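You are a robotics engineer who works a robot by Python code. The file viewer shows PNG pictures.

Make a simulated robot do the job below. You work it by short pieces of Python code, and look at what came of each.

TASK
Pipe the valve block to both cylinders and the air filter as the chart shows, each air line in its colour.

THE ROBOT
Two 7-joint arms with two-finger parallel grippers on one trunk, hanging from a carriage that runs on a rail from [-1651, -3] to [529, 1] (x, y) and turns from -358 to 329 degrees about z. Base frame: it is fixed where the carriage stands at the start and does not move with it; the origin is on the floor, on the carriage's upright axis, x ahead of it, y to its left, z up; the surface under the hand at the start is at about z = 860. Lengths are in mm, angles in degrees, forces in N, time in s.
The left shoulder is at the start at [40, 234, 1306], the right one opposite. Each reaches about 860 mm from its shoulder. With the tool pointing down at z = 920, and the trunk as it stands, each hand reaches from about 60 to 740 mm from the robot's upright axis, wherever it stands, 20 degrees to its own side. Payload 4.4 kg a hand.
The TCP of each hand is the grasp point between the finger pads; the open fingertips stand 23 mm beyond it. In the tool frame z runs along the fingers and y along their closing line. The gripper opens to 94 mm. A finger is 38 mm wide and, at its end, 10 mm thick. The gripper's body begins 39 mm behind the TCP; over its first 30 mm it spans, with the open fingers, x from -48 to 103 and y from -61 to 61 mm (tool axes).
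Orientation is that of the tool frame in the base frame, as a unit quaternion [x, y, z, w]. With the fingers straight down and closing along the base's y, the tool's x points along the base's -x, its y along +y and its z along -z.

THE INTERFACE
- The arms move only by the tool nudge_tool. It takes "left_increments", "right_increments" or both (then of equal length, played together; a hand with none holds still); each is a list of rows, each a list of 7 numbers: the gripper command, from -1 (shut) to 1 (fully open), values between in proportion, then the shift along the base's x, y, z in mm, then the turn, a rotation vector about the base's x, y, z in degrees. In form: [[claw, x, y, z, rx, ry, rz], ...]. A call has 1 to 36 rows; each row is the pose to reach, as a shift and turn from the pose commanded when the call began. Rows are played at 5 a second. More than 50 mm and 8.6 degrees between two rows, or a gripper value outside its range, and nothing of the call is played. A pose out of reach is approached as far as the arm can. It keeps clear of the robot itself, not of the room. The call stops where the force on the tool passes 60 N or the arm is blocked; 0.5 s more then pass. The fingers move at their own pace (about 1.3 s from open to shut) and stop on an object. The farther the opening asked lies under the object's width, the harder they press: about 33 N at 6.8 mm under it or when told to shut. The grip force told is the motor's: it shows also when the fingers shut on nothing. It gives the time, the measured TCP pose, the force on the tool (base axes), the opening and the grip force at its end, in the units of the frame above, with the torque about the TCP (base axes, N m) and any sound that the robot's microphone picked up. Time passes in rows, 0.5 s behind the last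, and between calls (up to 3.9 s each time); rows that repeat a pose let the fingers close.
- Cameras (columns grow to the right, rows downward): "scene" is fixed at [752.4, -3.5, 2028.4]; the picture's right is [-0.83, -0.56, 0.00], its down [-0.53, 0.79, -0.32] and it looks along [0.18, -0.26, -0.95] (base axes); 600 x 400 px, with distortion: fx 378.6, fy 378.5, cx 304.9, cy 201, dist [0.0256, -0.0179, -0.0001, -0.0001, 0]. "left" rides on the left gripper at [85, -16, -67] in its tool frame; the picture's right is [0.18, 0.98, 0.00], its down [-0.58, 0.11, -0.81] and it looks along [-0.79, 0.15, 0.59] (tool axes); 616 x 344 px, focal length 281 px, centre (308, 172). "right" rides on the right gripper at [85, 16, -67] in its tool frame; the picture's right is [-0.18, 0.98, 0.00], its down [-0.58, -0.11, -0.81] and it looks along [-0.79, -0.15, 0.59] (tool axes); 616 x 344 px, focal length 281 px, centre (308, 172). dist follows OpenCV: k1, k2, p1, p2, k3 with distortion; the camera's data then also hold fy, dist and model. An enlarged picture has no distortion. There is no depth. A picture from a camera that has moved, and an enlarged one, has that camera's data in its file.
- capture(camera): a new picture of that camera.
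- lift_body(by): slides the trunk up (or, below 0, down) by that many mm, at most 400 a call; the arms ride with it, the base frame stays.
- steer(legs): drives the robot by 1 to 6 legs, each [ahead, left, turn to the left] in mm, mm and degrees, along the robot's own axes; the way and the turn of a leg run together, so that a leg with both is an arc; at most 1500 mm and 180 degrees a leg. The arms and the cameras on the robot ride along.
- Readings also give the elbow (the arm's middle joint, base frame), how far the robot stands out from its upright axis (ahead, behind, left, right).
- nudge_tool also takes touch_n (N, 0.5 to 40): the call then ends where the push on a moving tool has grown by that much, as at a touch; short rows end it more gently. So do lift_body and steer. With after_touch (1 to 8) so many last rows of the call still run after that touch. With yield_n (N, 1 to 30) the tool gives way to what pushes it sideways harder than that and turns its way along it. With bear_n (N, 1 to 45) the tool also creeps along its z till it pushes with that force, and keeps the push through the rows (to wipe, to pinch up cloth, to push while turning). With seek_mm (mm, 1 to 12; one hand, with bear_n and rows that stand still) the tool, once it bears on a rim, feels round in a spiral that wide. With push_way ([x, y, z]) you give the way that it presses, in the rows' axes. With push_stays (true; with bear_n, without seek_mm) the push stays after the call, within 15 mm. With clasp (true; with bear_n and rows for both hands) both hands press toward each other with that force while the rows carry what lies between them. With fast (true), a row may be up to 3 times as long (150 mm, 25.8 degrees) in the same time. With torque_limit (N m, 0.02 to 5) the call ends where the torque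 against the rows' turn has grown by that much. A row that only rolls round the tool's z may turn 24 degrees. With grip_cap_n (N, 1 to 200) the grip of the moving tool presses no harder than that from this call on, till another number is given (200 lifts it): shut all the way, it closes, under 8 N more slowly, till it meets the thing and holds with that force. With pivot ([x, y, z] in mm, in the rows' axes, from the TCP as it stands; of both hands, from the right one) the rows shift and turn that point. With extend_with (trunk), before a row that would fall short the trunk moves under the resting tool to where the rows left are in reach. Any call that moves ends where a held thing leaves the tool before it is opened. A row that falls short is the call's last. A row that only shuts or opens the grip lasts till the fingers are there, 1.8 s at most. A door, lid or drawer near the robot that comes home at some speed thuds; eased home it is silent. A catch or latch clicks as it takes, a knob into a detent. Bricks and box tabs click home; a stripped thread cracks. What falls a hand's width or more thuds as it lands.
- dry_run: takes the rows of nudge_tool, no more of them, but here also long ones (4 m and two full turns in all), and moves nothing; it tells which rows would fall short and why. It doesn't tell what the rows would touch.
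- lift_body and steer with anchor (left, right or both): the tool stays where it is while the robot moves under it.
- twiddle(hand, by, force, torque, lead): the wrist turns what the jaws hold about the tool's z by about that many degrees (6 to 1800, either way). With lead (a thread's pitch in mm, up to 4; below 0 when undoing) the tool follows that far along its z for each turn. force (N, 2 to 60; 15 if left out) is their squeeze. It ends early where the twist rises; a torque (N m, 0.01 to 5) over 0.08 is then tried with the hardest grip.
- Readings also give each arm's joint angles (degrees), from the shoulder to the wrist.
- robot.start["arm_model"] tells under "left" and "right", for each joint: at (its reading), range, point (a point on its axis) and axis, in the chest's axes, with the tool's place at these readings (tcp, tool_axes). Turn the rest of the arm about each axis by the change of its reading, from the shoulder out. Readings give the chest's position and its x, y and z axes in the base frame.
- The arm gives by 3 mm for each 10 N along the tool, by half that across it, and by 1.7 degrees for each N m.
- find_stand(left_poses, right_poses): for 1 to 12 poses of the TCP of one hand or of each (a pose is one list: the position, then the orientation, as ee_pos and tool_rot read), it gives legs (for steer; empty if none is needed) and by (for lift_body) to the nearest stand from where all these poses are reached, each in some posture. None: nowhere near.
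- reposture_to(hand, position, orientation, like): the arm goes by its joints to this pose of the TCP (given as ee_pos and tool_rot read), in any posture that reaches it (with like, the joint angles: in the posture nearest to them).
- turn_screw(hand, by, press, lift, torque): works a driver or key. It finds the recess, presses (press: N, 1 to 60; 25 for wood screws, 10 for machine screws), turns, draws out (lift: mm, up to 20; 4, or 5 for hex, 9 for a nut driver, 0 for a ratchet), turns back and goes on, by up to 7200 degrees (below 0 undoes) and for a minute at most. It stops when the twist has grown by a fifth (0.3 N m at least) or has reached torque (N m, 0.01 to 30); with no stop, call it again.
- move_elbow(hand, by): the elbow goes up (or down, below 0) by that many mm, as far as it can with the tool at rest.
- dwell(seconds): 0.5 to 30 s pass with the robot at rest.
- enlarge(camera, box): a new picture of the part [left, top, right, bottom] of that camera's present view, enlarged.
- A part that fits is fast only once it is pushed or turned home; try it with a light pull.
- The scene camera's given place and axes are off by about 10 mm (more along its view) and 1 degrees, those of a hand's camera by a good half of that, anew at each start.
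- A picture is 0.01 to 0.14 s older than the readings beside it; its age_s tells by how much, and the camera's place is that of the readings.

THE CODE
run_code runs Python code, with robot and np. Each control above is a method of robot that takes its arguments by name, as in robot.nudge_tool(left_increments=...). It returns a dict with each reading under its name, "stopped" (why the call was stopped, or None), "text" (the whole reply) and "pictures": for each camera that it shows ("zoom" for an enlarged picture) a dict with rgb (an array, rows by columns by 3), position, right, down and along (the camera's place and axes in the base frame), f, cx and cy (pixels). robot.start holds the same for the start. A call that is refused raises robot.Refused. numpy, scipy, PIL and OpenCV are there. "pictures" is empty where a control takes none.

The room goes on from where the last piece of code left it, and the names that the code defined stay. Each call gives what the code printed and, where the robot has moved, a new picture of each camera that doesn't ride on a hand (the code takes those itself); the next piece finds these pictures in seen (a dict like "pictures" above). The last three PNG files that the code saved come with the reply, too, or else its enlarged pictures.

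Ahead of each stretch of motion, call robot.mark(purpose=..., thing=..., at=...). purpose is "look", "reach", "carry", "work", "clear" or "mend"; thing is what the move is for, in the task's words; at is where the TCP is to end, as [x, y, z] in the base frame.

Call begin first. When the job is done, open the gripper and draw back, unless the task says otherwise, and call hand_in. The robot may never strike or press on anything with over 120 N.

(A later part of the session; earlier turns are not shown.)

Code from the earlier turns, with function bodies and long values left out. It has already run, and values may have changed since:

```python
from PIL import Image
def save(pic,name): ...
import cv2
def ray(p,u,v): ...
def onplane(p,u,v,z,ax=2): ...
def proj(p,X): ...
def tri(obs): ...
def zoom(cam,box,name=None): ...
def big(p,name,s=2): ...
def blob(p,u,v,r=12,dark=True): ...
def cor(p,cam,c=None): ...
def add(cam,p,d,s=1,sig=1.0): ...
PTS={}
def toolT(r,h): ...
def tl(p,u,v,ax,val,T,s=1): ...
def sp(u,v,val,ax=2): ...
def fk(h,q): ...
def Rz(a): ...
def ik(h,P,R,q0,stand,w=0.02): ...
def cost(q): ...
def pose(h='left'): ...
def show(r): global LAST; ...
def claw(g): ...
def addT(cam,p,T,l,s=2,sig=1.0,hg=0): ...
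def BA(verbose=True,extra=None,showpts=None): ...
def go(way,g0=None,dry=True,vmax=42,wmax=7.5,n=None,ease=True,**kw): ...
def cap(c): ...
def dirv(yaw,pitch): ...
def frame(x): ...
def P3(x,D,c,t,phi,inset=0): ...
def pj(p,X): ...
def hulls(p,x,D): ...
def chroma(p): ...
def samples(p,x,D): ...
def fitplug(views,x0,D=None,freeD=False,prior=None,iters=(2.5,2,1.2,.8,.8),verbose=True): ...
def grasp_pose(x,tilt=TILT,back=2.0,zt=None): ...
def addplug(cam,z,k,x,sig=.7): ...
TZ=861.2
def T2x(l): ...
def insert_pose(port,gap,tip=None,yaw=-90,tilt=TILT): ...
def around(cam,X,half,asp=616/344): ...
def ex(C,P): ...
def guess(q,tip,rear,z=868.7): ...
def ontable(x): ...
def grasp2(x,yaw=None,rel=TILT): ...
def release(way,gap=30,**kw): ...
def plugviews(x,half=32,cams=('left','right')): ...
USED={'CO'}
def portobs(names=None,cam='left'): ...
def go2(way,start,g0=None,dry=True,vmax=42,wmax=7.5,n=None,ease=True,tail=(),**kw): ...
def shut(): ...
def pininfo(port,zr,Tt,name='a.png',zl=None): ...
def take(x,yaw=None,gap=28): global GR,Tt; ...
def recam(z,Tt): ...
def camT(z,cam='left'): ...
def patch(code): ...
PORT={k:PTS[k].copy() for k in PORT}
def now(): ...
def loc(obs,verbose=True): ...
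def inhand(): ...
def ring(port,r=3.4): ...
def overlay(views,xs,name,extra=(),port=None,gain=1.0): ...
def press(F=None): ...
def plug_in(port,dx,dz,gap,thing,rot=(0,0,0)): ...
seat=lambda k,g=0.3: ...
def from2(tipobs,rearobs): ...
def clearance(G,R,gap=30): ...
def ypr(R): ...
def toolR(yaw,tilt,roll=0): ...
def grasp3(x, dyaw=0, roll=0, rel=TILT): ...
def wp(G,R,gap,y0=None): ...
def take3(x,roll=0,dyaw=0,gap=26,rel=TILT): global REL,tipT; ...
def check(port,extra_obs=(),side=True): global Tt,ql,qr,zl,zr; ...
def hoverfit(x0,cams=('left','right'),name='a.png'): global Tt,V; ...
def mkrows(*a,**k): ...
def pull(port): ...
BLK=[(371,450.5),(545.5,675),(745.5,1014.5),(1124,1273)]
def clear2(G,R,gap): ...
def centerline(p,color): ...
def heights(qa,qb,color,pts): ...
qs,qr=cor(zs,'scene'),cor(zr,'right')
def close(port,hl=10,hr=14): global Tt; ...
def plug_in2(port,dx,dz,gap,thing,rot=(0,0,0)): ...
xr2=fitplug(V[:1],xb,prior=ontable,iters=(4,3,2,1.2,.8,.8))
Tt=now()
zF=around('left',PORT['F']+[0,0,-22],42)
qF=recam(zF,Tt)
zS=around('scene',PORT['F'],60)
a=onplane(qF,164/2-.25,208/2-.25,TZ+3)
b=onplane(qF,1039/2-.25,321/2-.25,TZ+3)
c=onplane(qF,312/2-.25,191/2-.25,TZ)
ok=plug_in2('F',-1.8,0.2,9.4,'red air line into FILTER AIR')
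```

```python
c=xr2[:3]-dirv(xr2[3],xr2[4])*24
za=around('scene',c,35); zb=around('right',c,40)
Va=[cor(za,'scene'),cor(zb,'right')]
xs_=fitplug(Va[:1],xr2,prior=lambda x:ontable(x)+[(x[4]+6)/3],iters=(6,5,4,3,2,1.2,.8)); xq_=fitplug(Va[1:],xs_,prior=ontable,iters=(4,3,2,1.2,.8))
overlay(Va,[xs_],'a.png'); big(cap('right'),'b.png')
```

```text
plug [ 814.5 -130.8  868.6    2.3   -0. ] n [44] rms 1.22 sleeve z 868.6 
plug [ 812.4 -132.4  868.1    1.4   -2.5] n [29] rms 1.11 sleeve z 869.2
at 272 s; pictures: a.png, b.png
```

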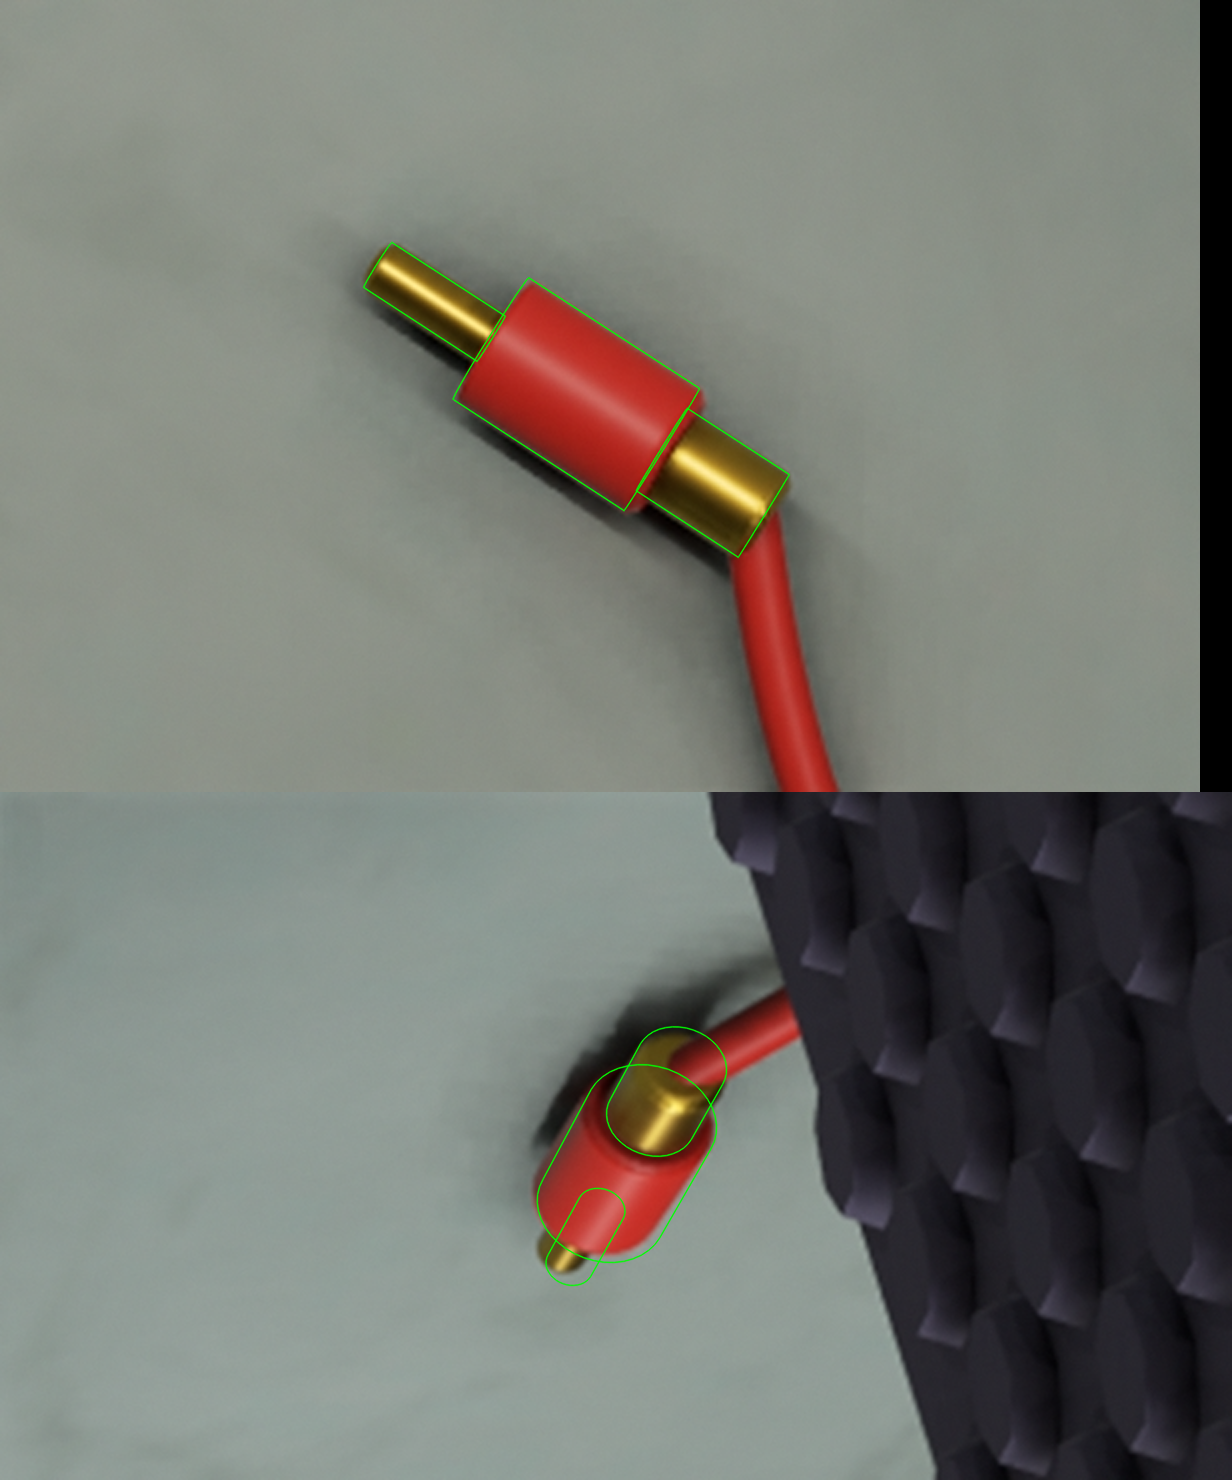

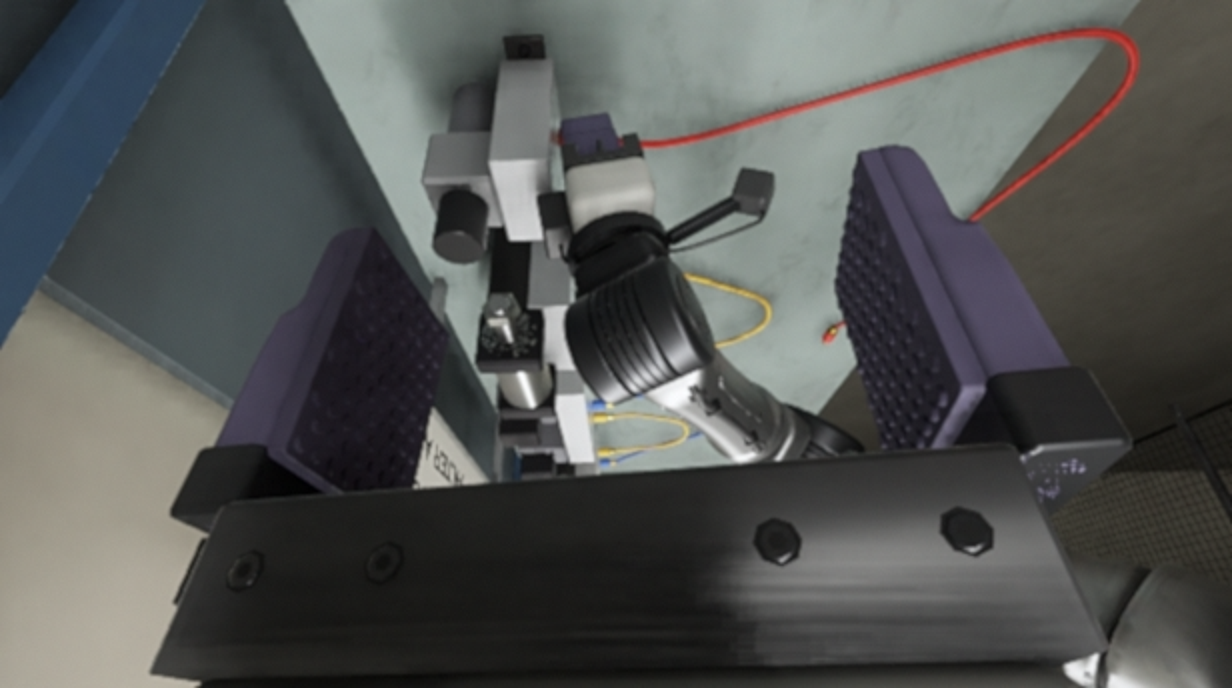

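```python
x2=np.array([812.8,-131.2,868,1.8,-2.0])
G,R=grasp3(x2); H=G-R[:,2]*42; print(G,H,ypr(R))
robot.mark(purpose='reach',thing='red air line, second plug',at=G.tolist())
r=release([([410,-437,955],-90,11,30),([490,-392,976],-76,11,30),([635,-300,975],-45,10,30),([738,-188,955],-12,9,30),wp(H,R,30)])
if r:
    Tt=now(); c=x2[:3]-dirv(x2[3],x2[4])*24
    zl_=around('left',c,32); zr_=around('right',c,36); V=[recam(zl_,Tt),cor(zr_,'right')]
    xl=fitplug(V[:1],x2,prior=ontable,iters=(5,4,3,2,1.2,.8,.8)); xrr=fitplug(V[1:],xl,prior=ontable,iters=(4,3,2,1.2,.8,.8))
    overlay(V,[xl],'a.png')
```

```text
[ 773.6 -132.4  888.4] [ 767.  -132.6  929.9] (1.8, 9.0, 0.0)
t 277.3 stopped None | L [ 768.1 -128.7  930.3] [1.67, 8.93, -0.82] F [0.0, 0.7, -0.2] T [-0.03, 0.0, 0.03] gap 29.8 grip 0.0 q [8.8, 106.4, -80.1, 128.3, 32.4, -35.2, 154.2] el [837.0, -33.6, 1388.5]
{"left joints allow a turn about the tool's z of": [360.0, -30.0]}
plug [ 813.4 -130.1  867.9    1.3   -4.1] n [33] rms 0.79 sleeve z 869.7 
plug [ 812.7 -131.8  867.6    1.2   -4.5] n [28] rms 0.69 sleeve z 869.5
at 277 s; pictures: scene, a.png
```

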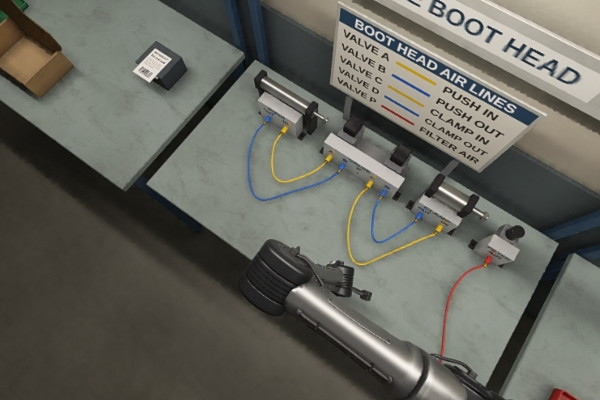

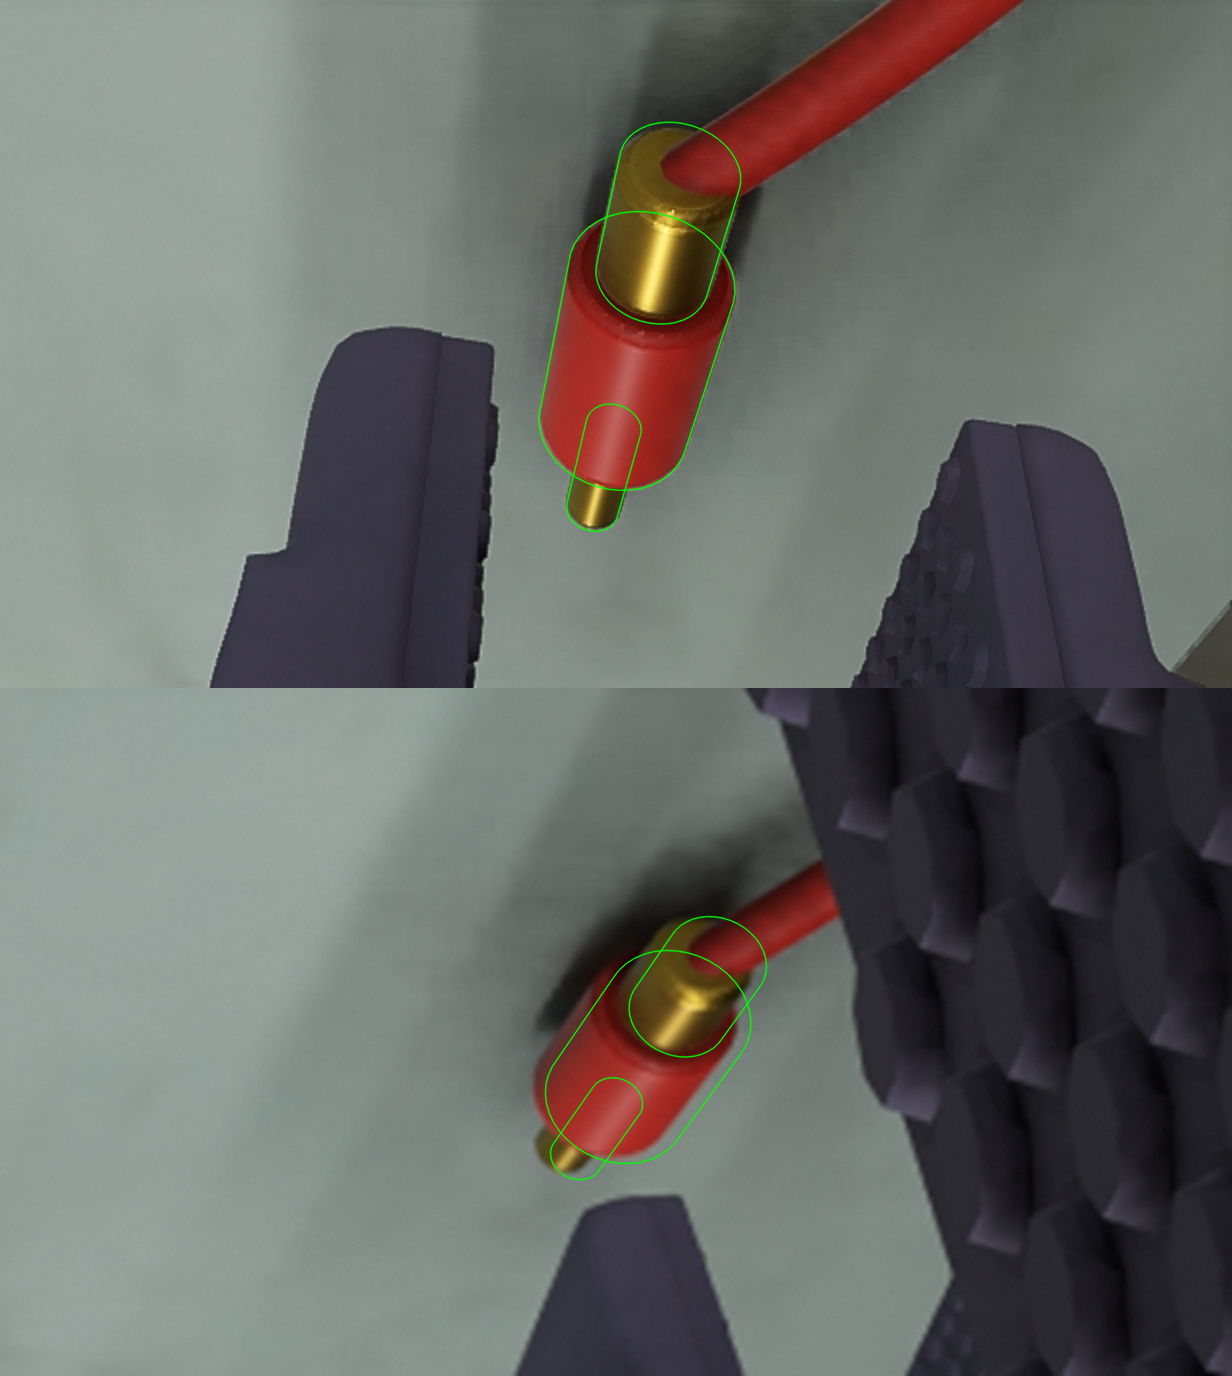

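```python
xl[4]=-4.2
ok=take3(xl); print(ok)
if ok:
    Pi=insert_pose('P',8)+[0,0,1.5]; print(Pi)
    robot.mark(purpose='carry',thing='red air line to valve P',at=Pi.tolist())
    r=go([([782,-136,912],-2,8,0),([848,-205,945],-35,10,0),([880,-310,940],-74,11,0),([881,-385,925],-88,11,0),(Pi,-90,11,0)],g0=0,vmax=28)
    if r:
        x0=check('P'); big(cap('right'),'b.png')
```

```text
grasp [ 775.  -131.   889.8] [1.3 6.8 0. ] (291.3, 3.6) tipT [-35.6   0.   26.3]
t 280.2 stopped None | L [ 773.7 -131.8  888.8] [1.58, 7.11, 0.36] F [0.3, 0.6, 0.7] T [0.0, 0.02, 0.01] gap 26.7 grip 0.0 q [7.2, 100.5, -79.4, 121.5, 35.2, -33.0, 150.7] el [840.6, -42.0, 1353.4]
{"left joints allow a turn about the tool's z of": [360.0, -20.0]}
t 281.2 stopped None | L [ 773.6 -131.7  888.8] [1.59, 7.0, 0.36] F [0.8, -0.1, 0.8] T [0.0, -0.03, 0.0] gap 13.7 grip 33.7 q [7.2, 100.5, -79.4, 121.5, 35.2, -33.0, 150.6] el [840.6, -42.0, 1353.4]
{"left joints allow a turn about the tool's z of": [360.0, -20.0]}
True
[ 880.3 -422.9  921.8]
t 285.9 stopped None | L [ 881.2 -423.6  923.1] [-89.99, 10.79, -0.08] F [0.0, -0.5, 0.2] T [0.03, 0.01, 0.01] gap 13.7 grip 32.7 q [7.0, 67.8, -17.3, 75.4, 72.2, -65.1, -7.8] el [808.5, -87.7, 1172.8]
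{"left joints allow a turn about the tool's z of": [160.0, -270.0]}
ports []
loc [0.0, 0.0, 0.0, 0.0, 0.0, 0.0] res [] true TCP [ 880.9 -424.3  921. ]
model tip - port [0.4 6.7 0.5] [-90.3  10.7  -0.1]
at 289 s; pictures: scene, a.png, b.png
```

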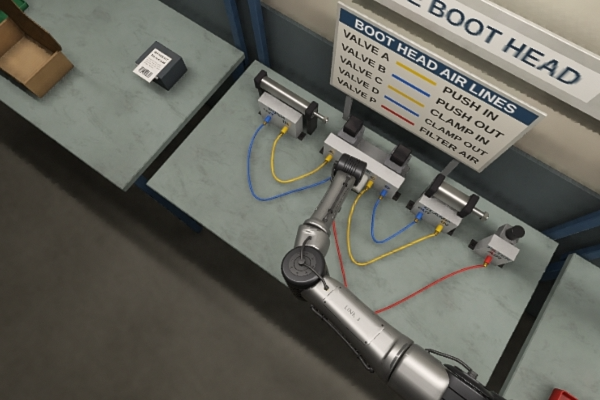

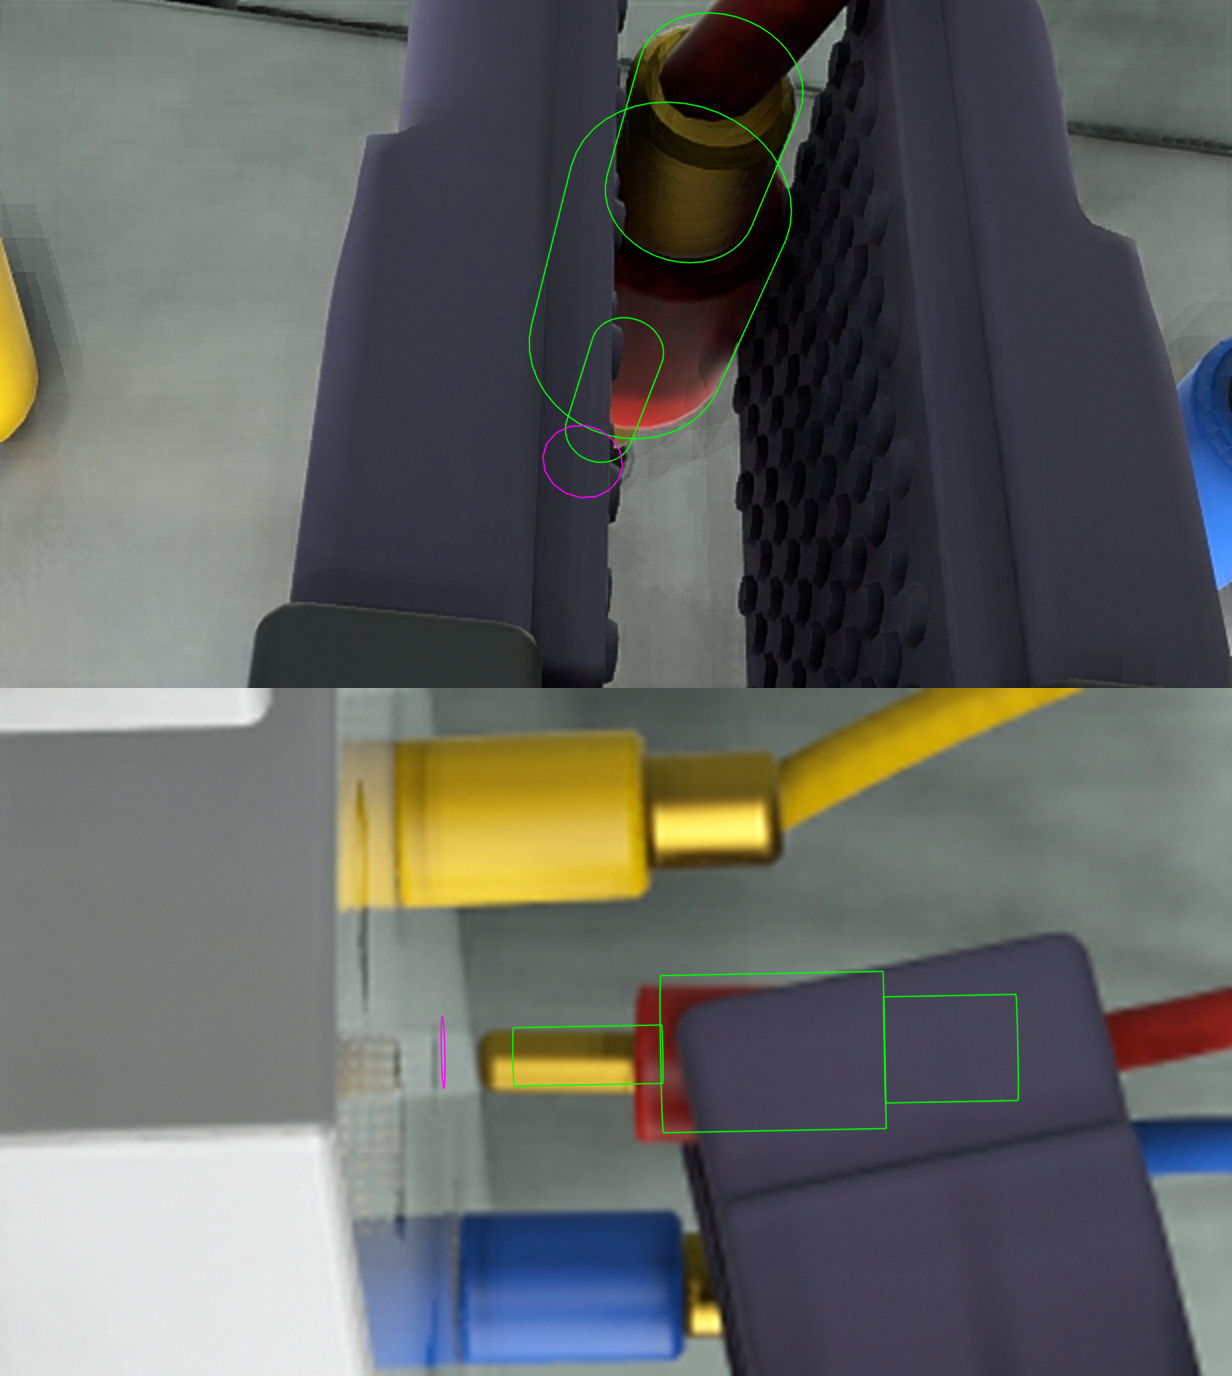

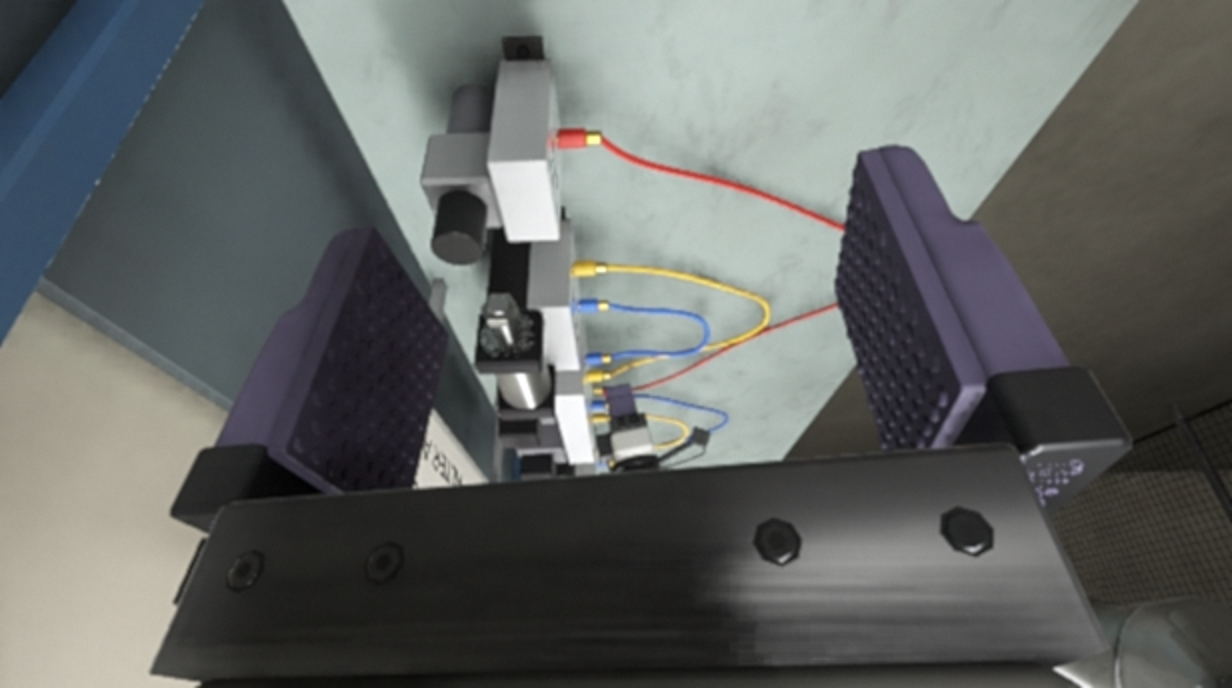

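```python
close('P')
```

```text
ports []
loc [0.0, 0.0, 0.0, 0.0, 0.0, 0.0] res [] true TCP [ 880.8 -424.5  921. ]
[631.6 351.1] [array([33.4,  3.7]), array([  4.8, -14.6]), array([-1.8, 30.4])]
[602.7 364.5] [array([0.6, 4.4]), array([10.6, -0.3]), array([-0. ,  9.7])]
model tip - port [0.3 6.6 0.5]
at 289 s; pictures: a.png
```

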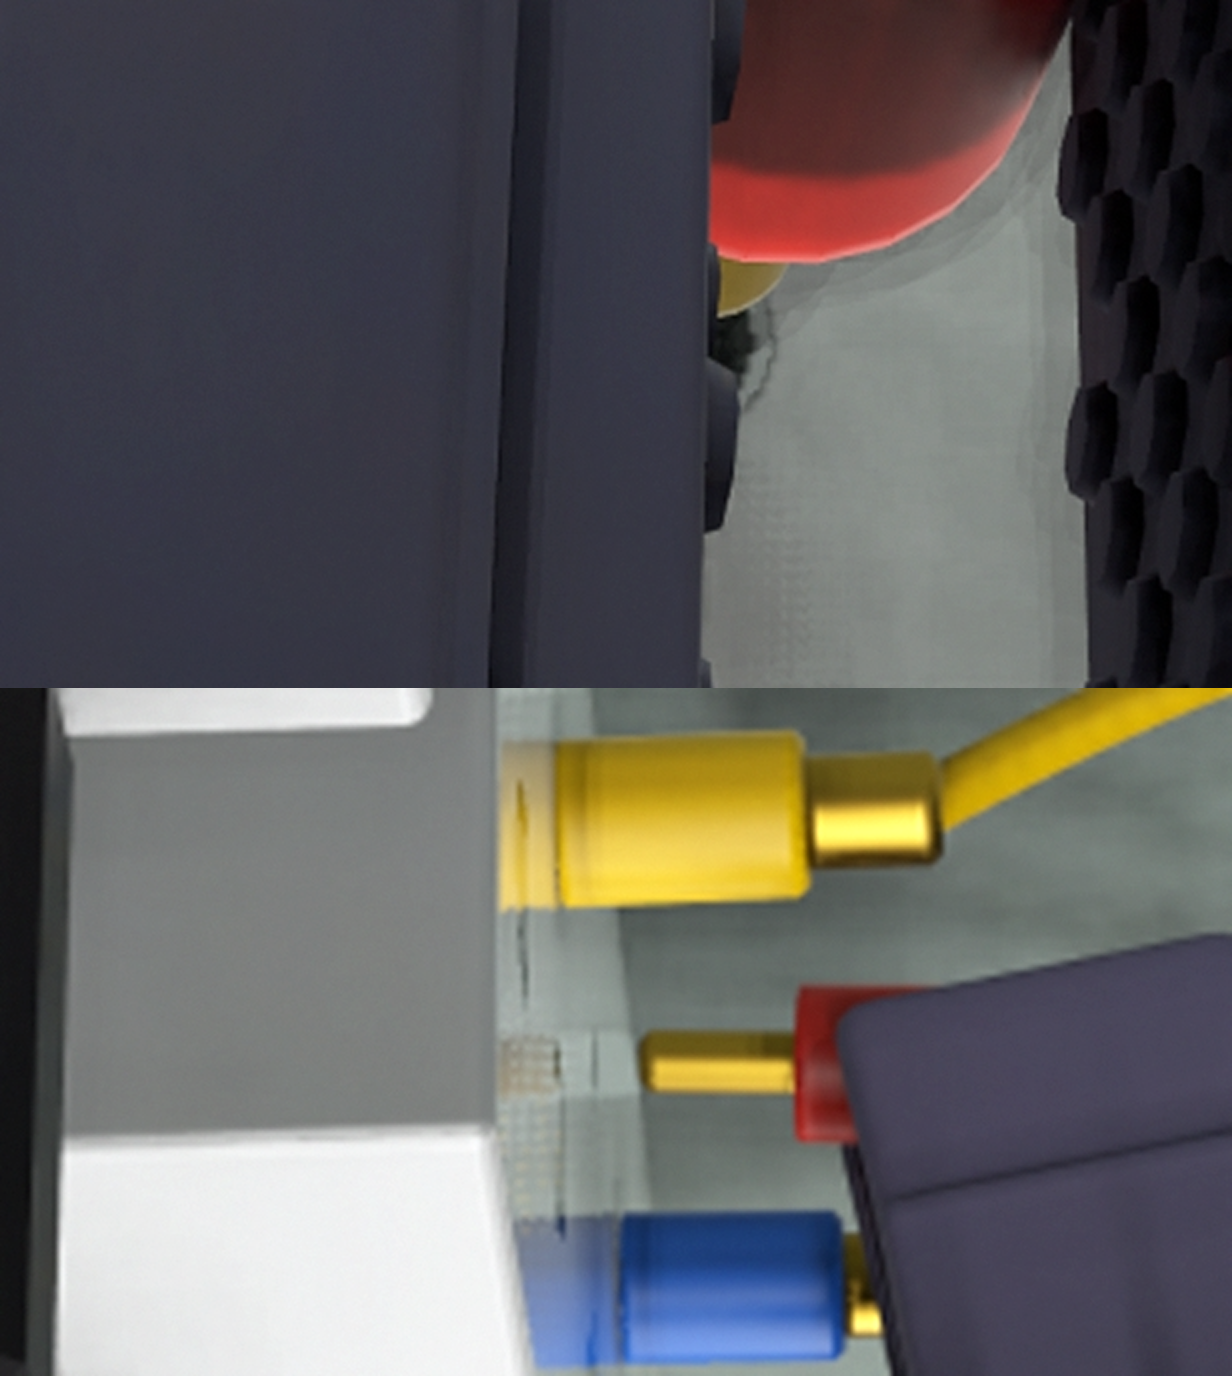

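```python
ok=plug_in2('P',-0.9,0.9,4.2,'red air line into valve P'); print(ok,USED)
x0=check('P')
```

```text
t 291.5 stopped None | L [ 879.4 -437.8  923.2] [-90.48, 10.39, -0.12] F [-1.9, 8.9, 2.0] T [0.01, 0.0, 0.01] gap 13.7 grip 33.4 q [11.9, 65.6, -18.9, 72.6, 70.4, -67.6, -9.5] el [802.6, -100.3, 1162.6]
{"left joints allow a turn about the tool's z of": [160.0, -260.0]}
went 14.2 of 18.2
t 293.2 stopped None | L [ 880.6 -444.5  923.2] [-90.23, 9.9, -0.14] F [-0.2, 13.0, 2.4] T [0.16, 0.04, 0.0] gap 13.7 grip 33.1 q [14.2, 64.5, -19.7, 71.1, 69.4, -68.8, -10.0] el [800.2, -110.2, 1159.8]
{"left joints allow a turn about the tool's z of": [160.0, -260.0], 'heard': 'snap'}
depth 15.5
t 294.5 stopped None | L [ 879.6 -444.2  922.5] [-89.93, 10.88, 0.16] F [0.6, -7.6, -4.1] T [-0.02, -0.03, 0.14] gap 13.7 grip 33.1 q [12.1, 65.2, -19.0, 72.5, 69.7, -67.1, -8.9] el [805.2, -101.7, 1159.9]
{"left joints allow a turn about the tool's z of": [160.0, -260.0]}
gave by 0.2 pull [0.6, -7.6, -4.1]
True {'CI', 'PI', 'CO', 'D', 'A', 'B', 'F', 'P', 'C', 'PO'}
ports []
loc [0.0, 0.0, 0.0, 0.0, 0.0, 0.0] res [] true TCP [ 880.1 -444.   922.9]
model tip - port [ -0.2 -13.    2.5] [-90.1  10.9   0.2]
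at 294 s; pictures: scene, a.png
```

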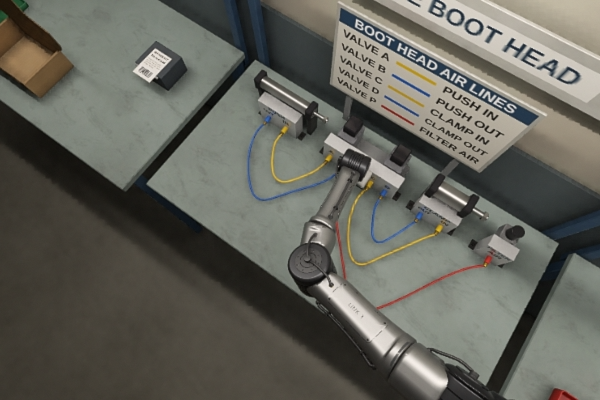

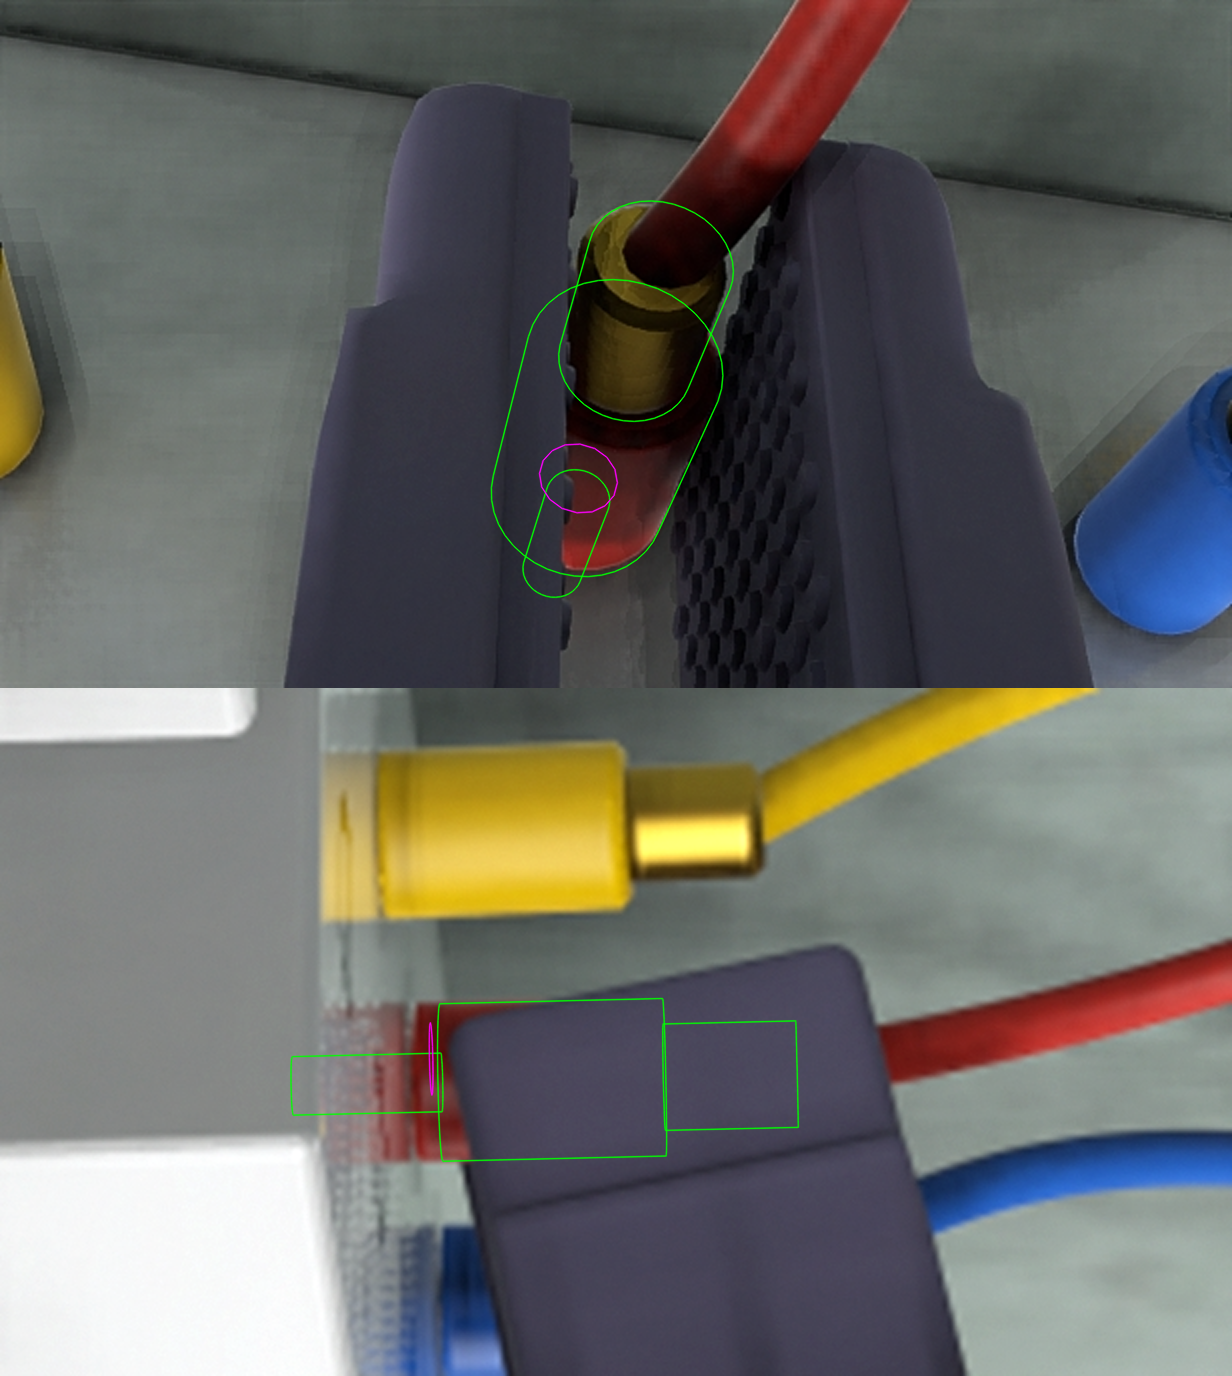

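```python
robot.mark(purpose='clear',thing='red air line at valve P',at=[900,-250,1040])
r=release([([880.5,-434,955],-90,11,30),([885,-375,1000],-88,11,60),([900,-250,1040],-82,11,94)])
if r:
    z1=zoom('scene',[225,0,545,330]); big(z1,'a.png')
    ims=[around('scene',X,h)['rgb'] for X,h in (([1200,-460,905],55),([880,-460,905],95),([610,-460,905],55),([410,-460,905],55))]
    ims=[cv2.resize(i,(750,495),interpolation=cv2.INTER_CUBIC) for i in ims]
    Image.fromarray(np.vstack([np.hstack(ims[:2]),np.hstack(ims[2:])])).save('b.png')
    pr=cor(cap('right'),'right'); ims=[]
    for X,h in (([410,-455,901],25),([610,-455,901],45),([830,-455,901],45),([1050,-455,901],55)):
        ims.append(around('right',X,h)['rgb'])
    ims=[cv2.resize(i,(800,447),interpolation=cv2.INTER_CUBIC) for i in ims]
    Image.fromarray(np.vstack([np.hstack(ims[:2]),np.hstack(ims[2:])])).save('c.png')
```

```text
t 298.3 stopped None | L [ 900.2 -246.9 1042.1] [-82.6, 11.06, 0.1] F [0.6, -1.0, 0.6] T [0.0, -0.02, 0.02] gap 92.6 grip 0.0 q [6.8, 116.6, -63.0, 105.0, 119.0, -23.3, -11.7] el [813.3, -34.6, 1461.9]
{"left joints allow a turn about the tool's z of": [170.0, -220.0]}
at 298 s; pictures: scene, a.png, b.png, c.png
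```

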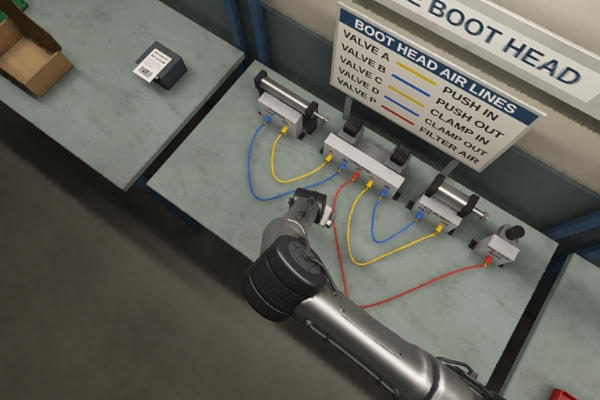

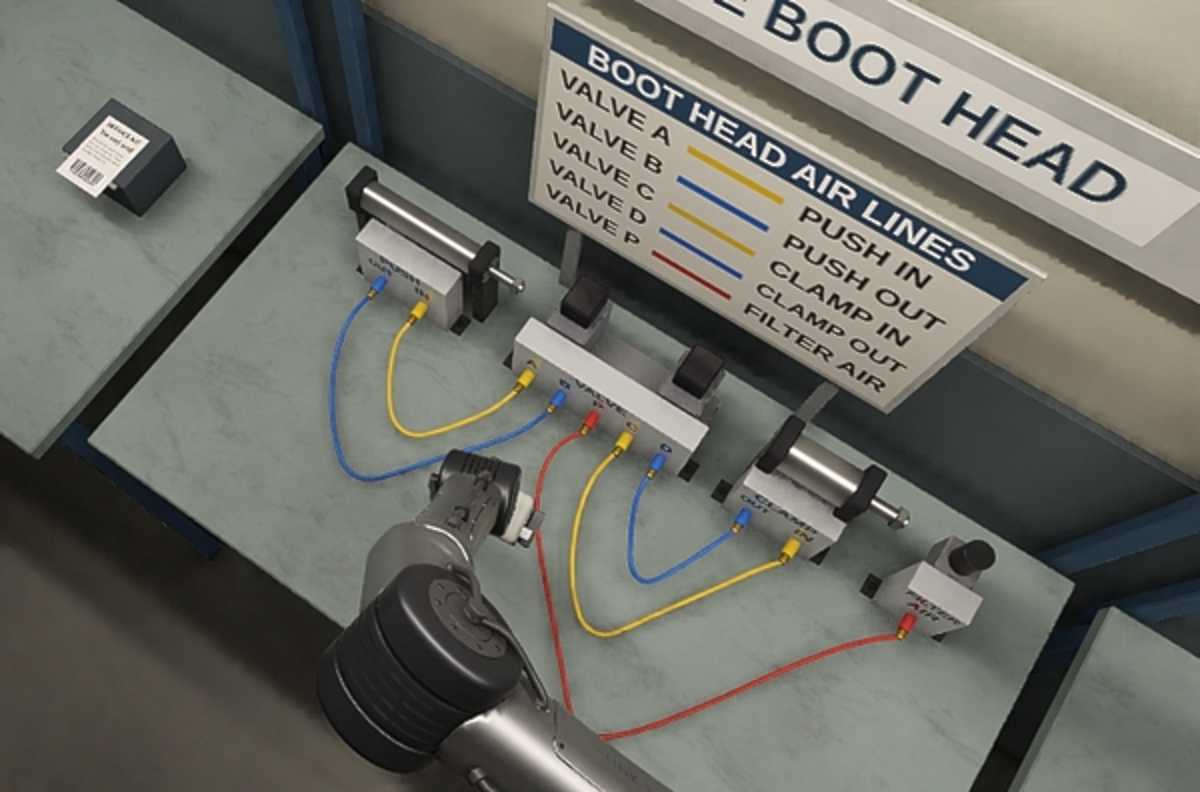

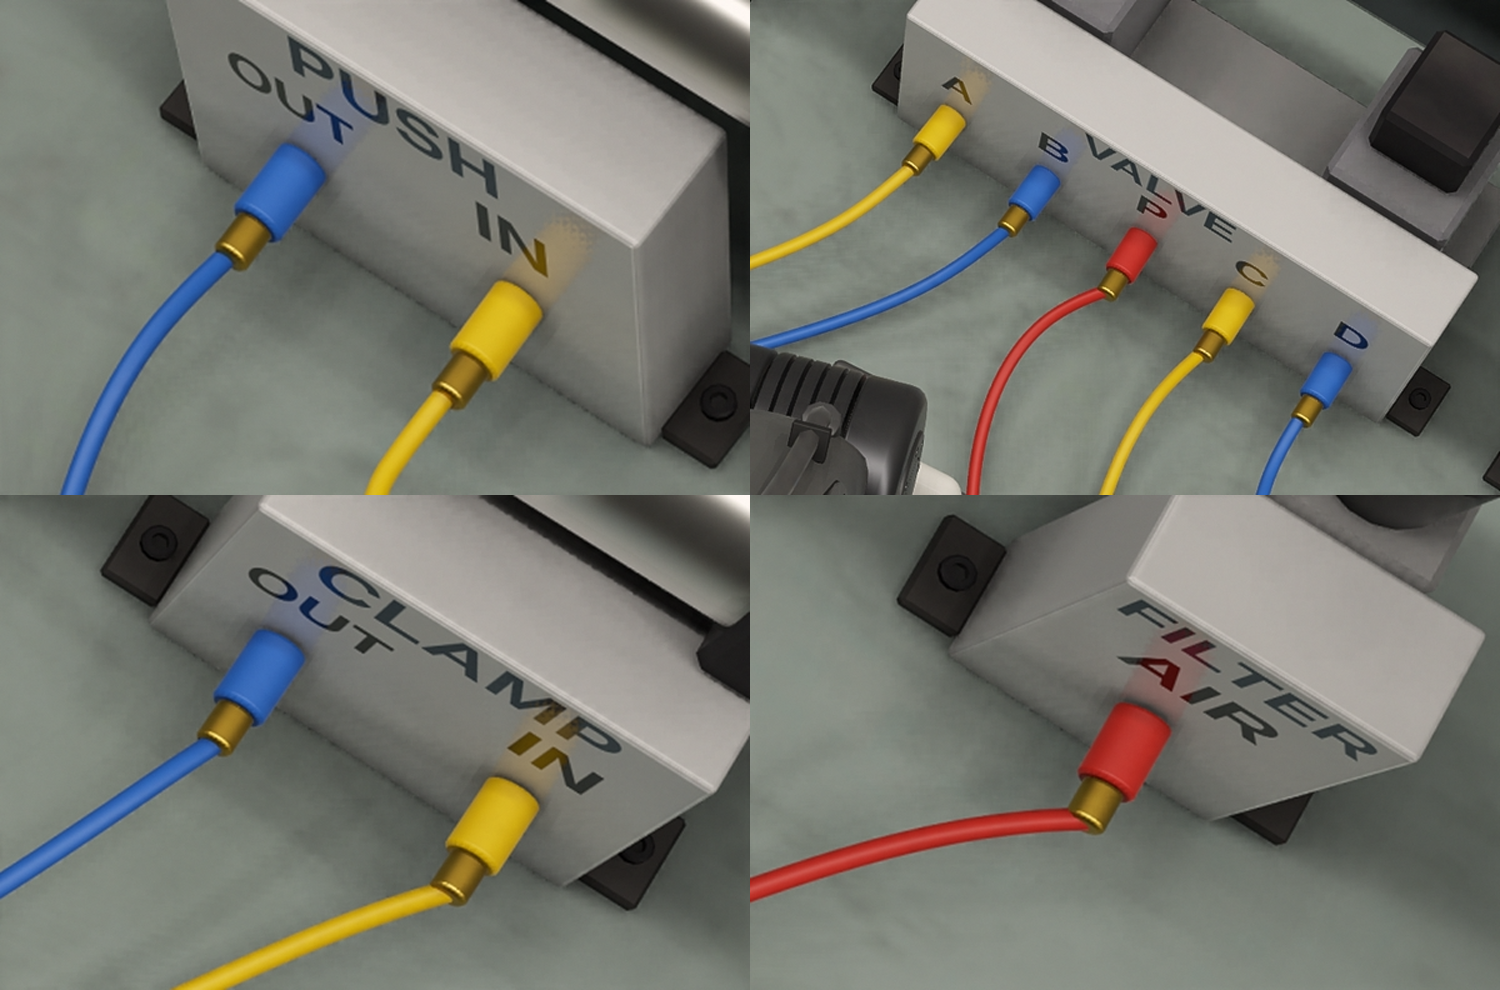

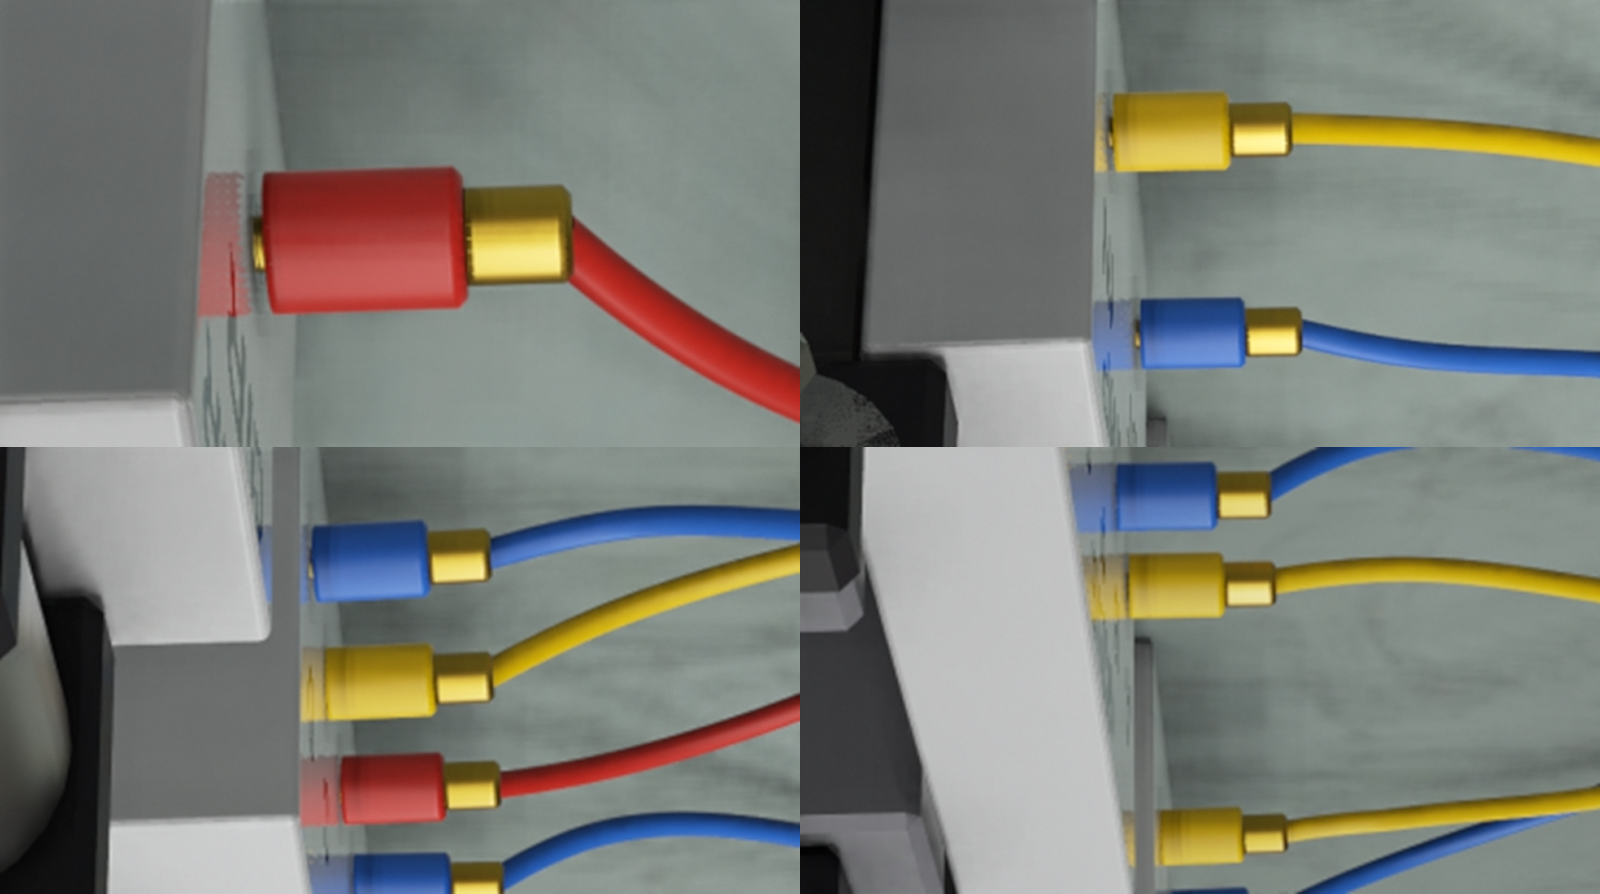

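```python
ims=[]
for k in ['F','CI','CO','D','C','P','B','A','PI','PO']:
    z=around('scene',PORT[k]+[0,16,0],22); q=cor(z,'scene')
    x0=np.r_[PORT[k]+[0,-13,0],-90,0]
    x=fitplug([q],x0,prior=lambda x:[(x[2]-901.3)/.1,x[4]/.2],iters=(4,3,2,1.2,.8),verbose=False)
    print(k,'tip-port',np.round(x[:3]-PORT[k],1),'yaw',round(x[3],1))
    zr_=around('right',PORT[k]+[0,10,0],12); ims.append(cv2.resize(zr_['rgb'],(400,223),interpolation=cv2.INTER_AREA))
ims+= [ims[0]*0]*2
Image.fromarray(np.vstack([np.hstack(ims[i:i+4]) for i in (0,4,8)])).save('a.png')
big(cap('scene'),'b.png')
```

```text
F tip-port [  0.  -12.9   0. ] yaw -90.3
CI tip-port [ -0.2 -13.6  -0. ] yaw -91.8
CO tip-port [ -0.1 -13.4  -0. ] yaw -91.6
D tip-port [ -0.1 -13.6  -0. ] yaw -88.2
C tip-port [  0.1 -14.3   0. ] yaw -88.4
P tip-port [ -0.  -13.9  -0. ] yaw -87.9
B tip-port [ -0.2 -14.3  -0. ] yaw -90.8
A tip-port [ -0.4 -14.1  -0. ] yaw -92.0
PI tip-port [  0.1 -14.    0. ] yaw -87.5
PO tip-port [  0.1 -13.9  -0. ] yaw -87.8
at 298 s; pictures: a.png, b.png
```

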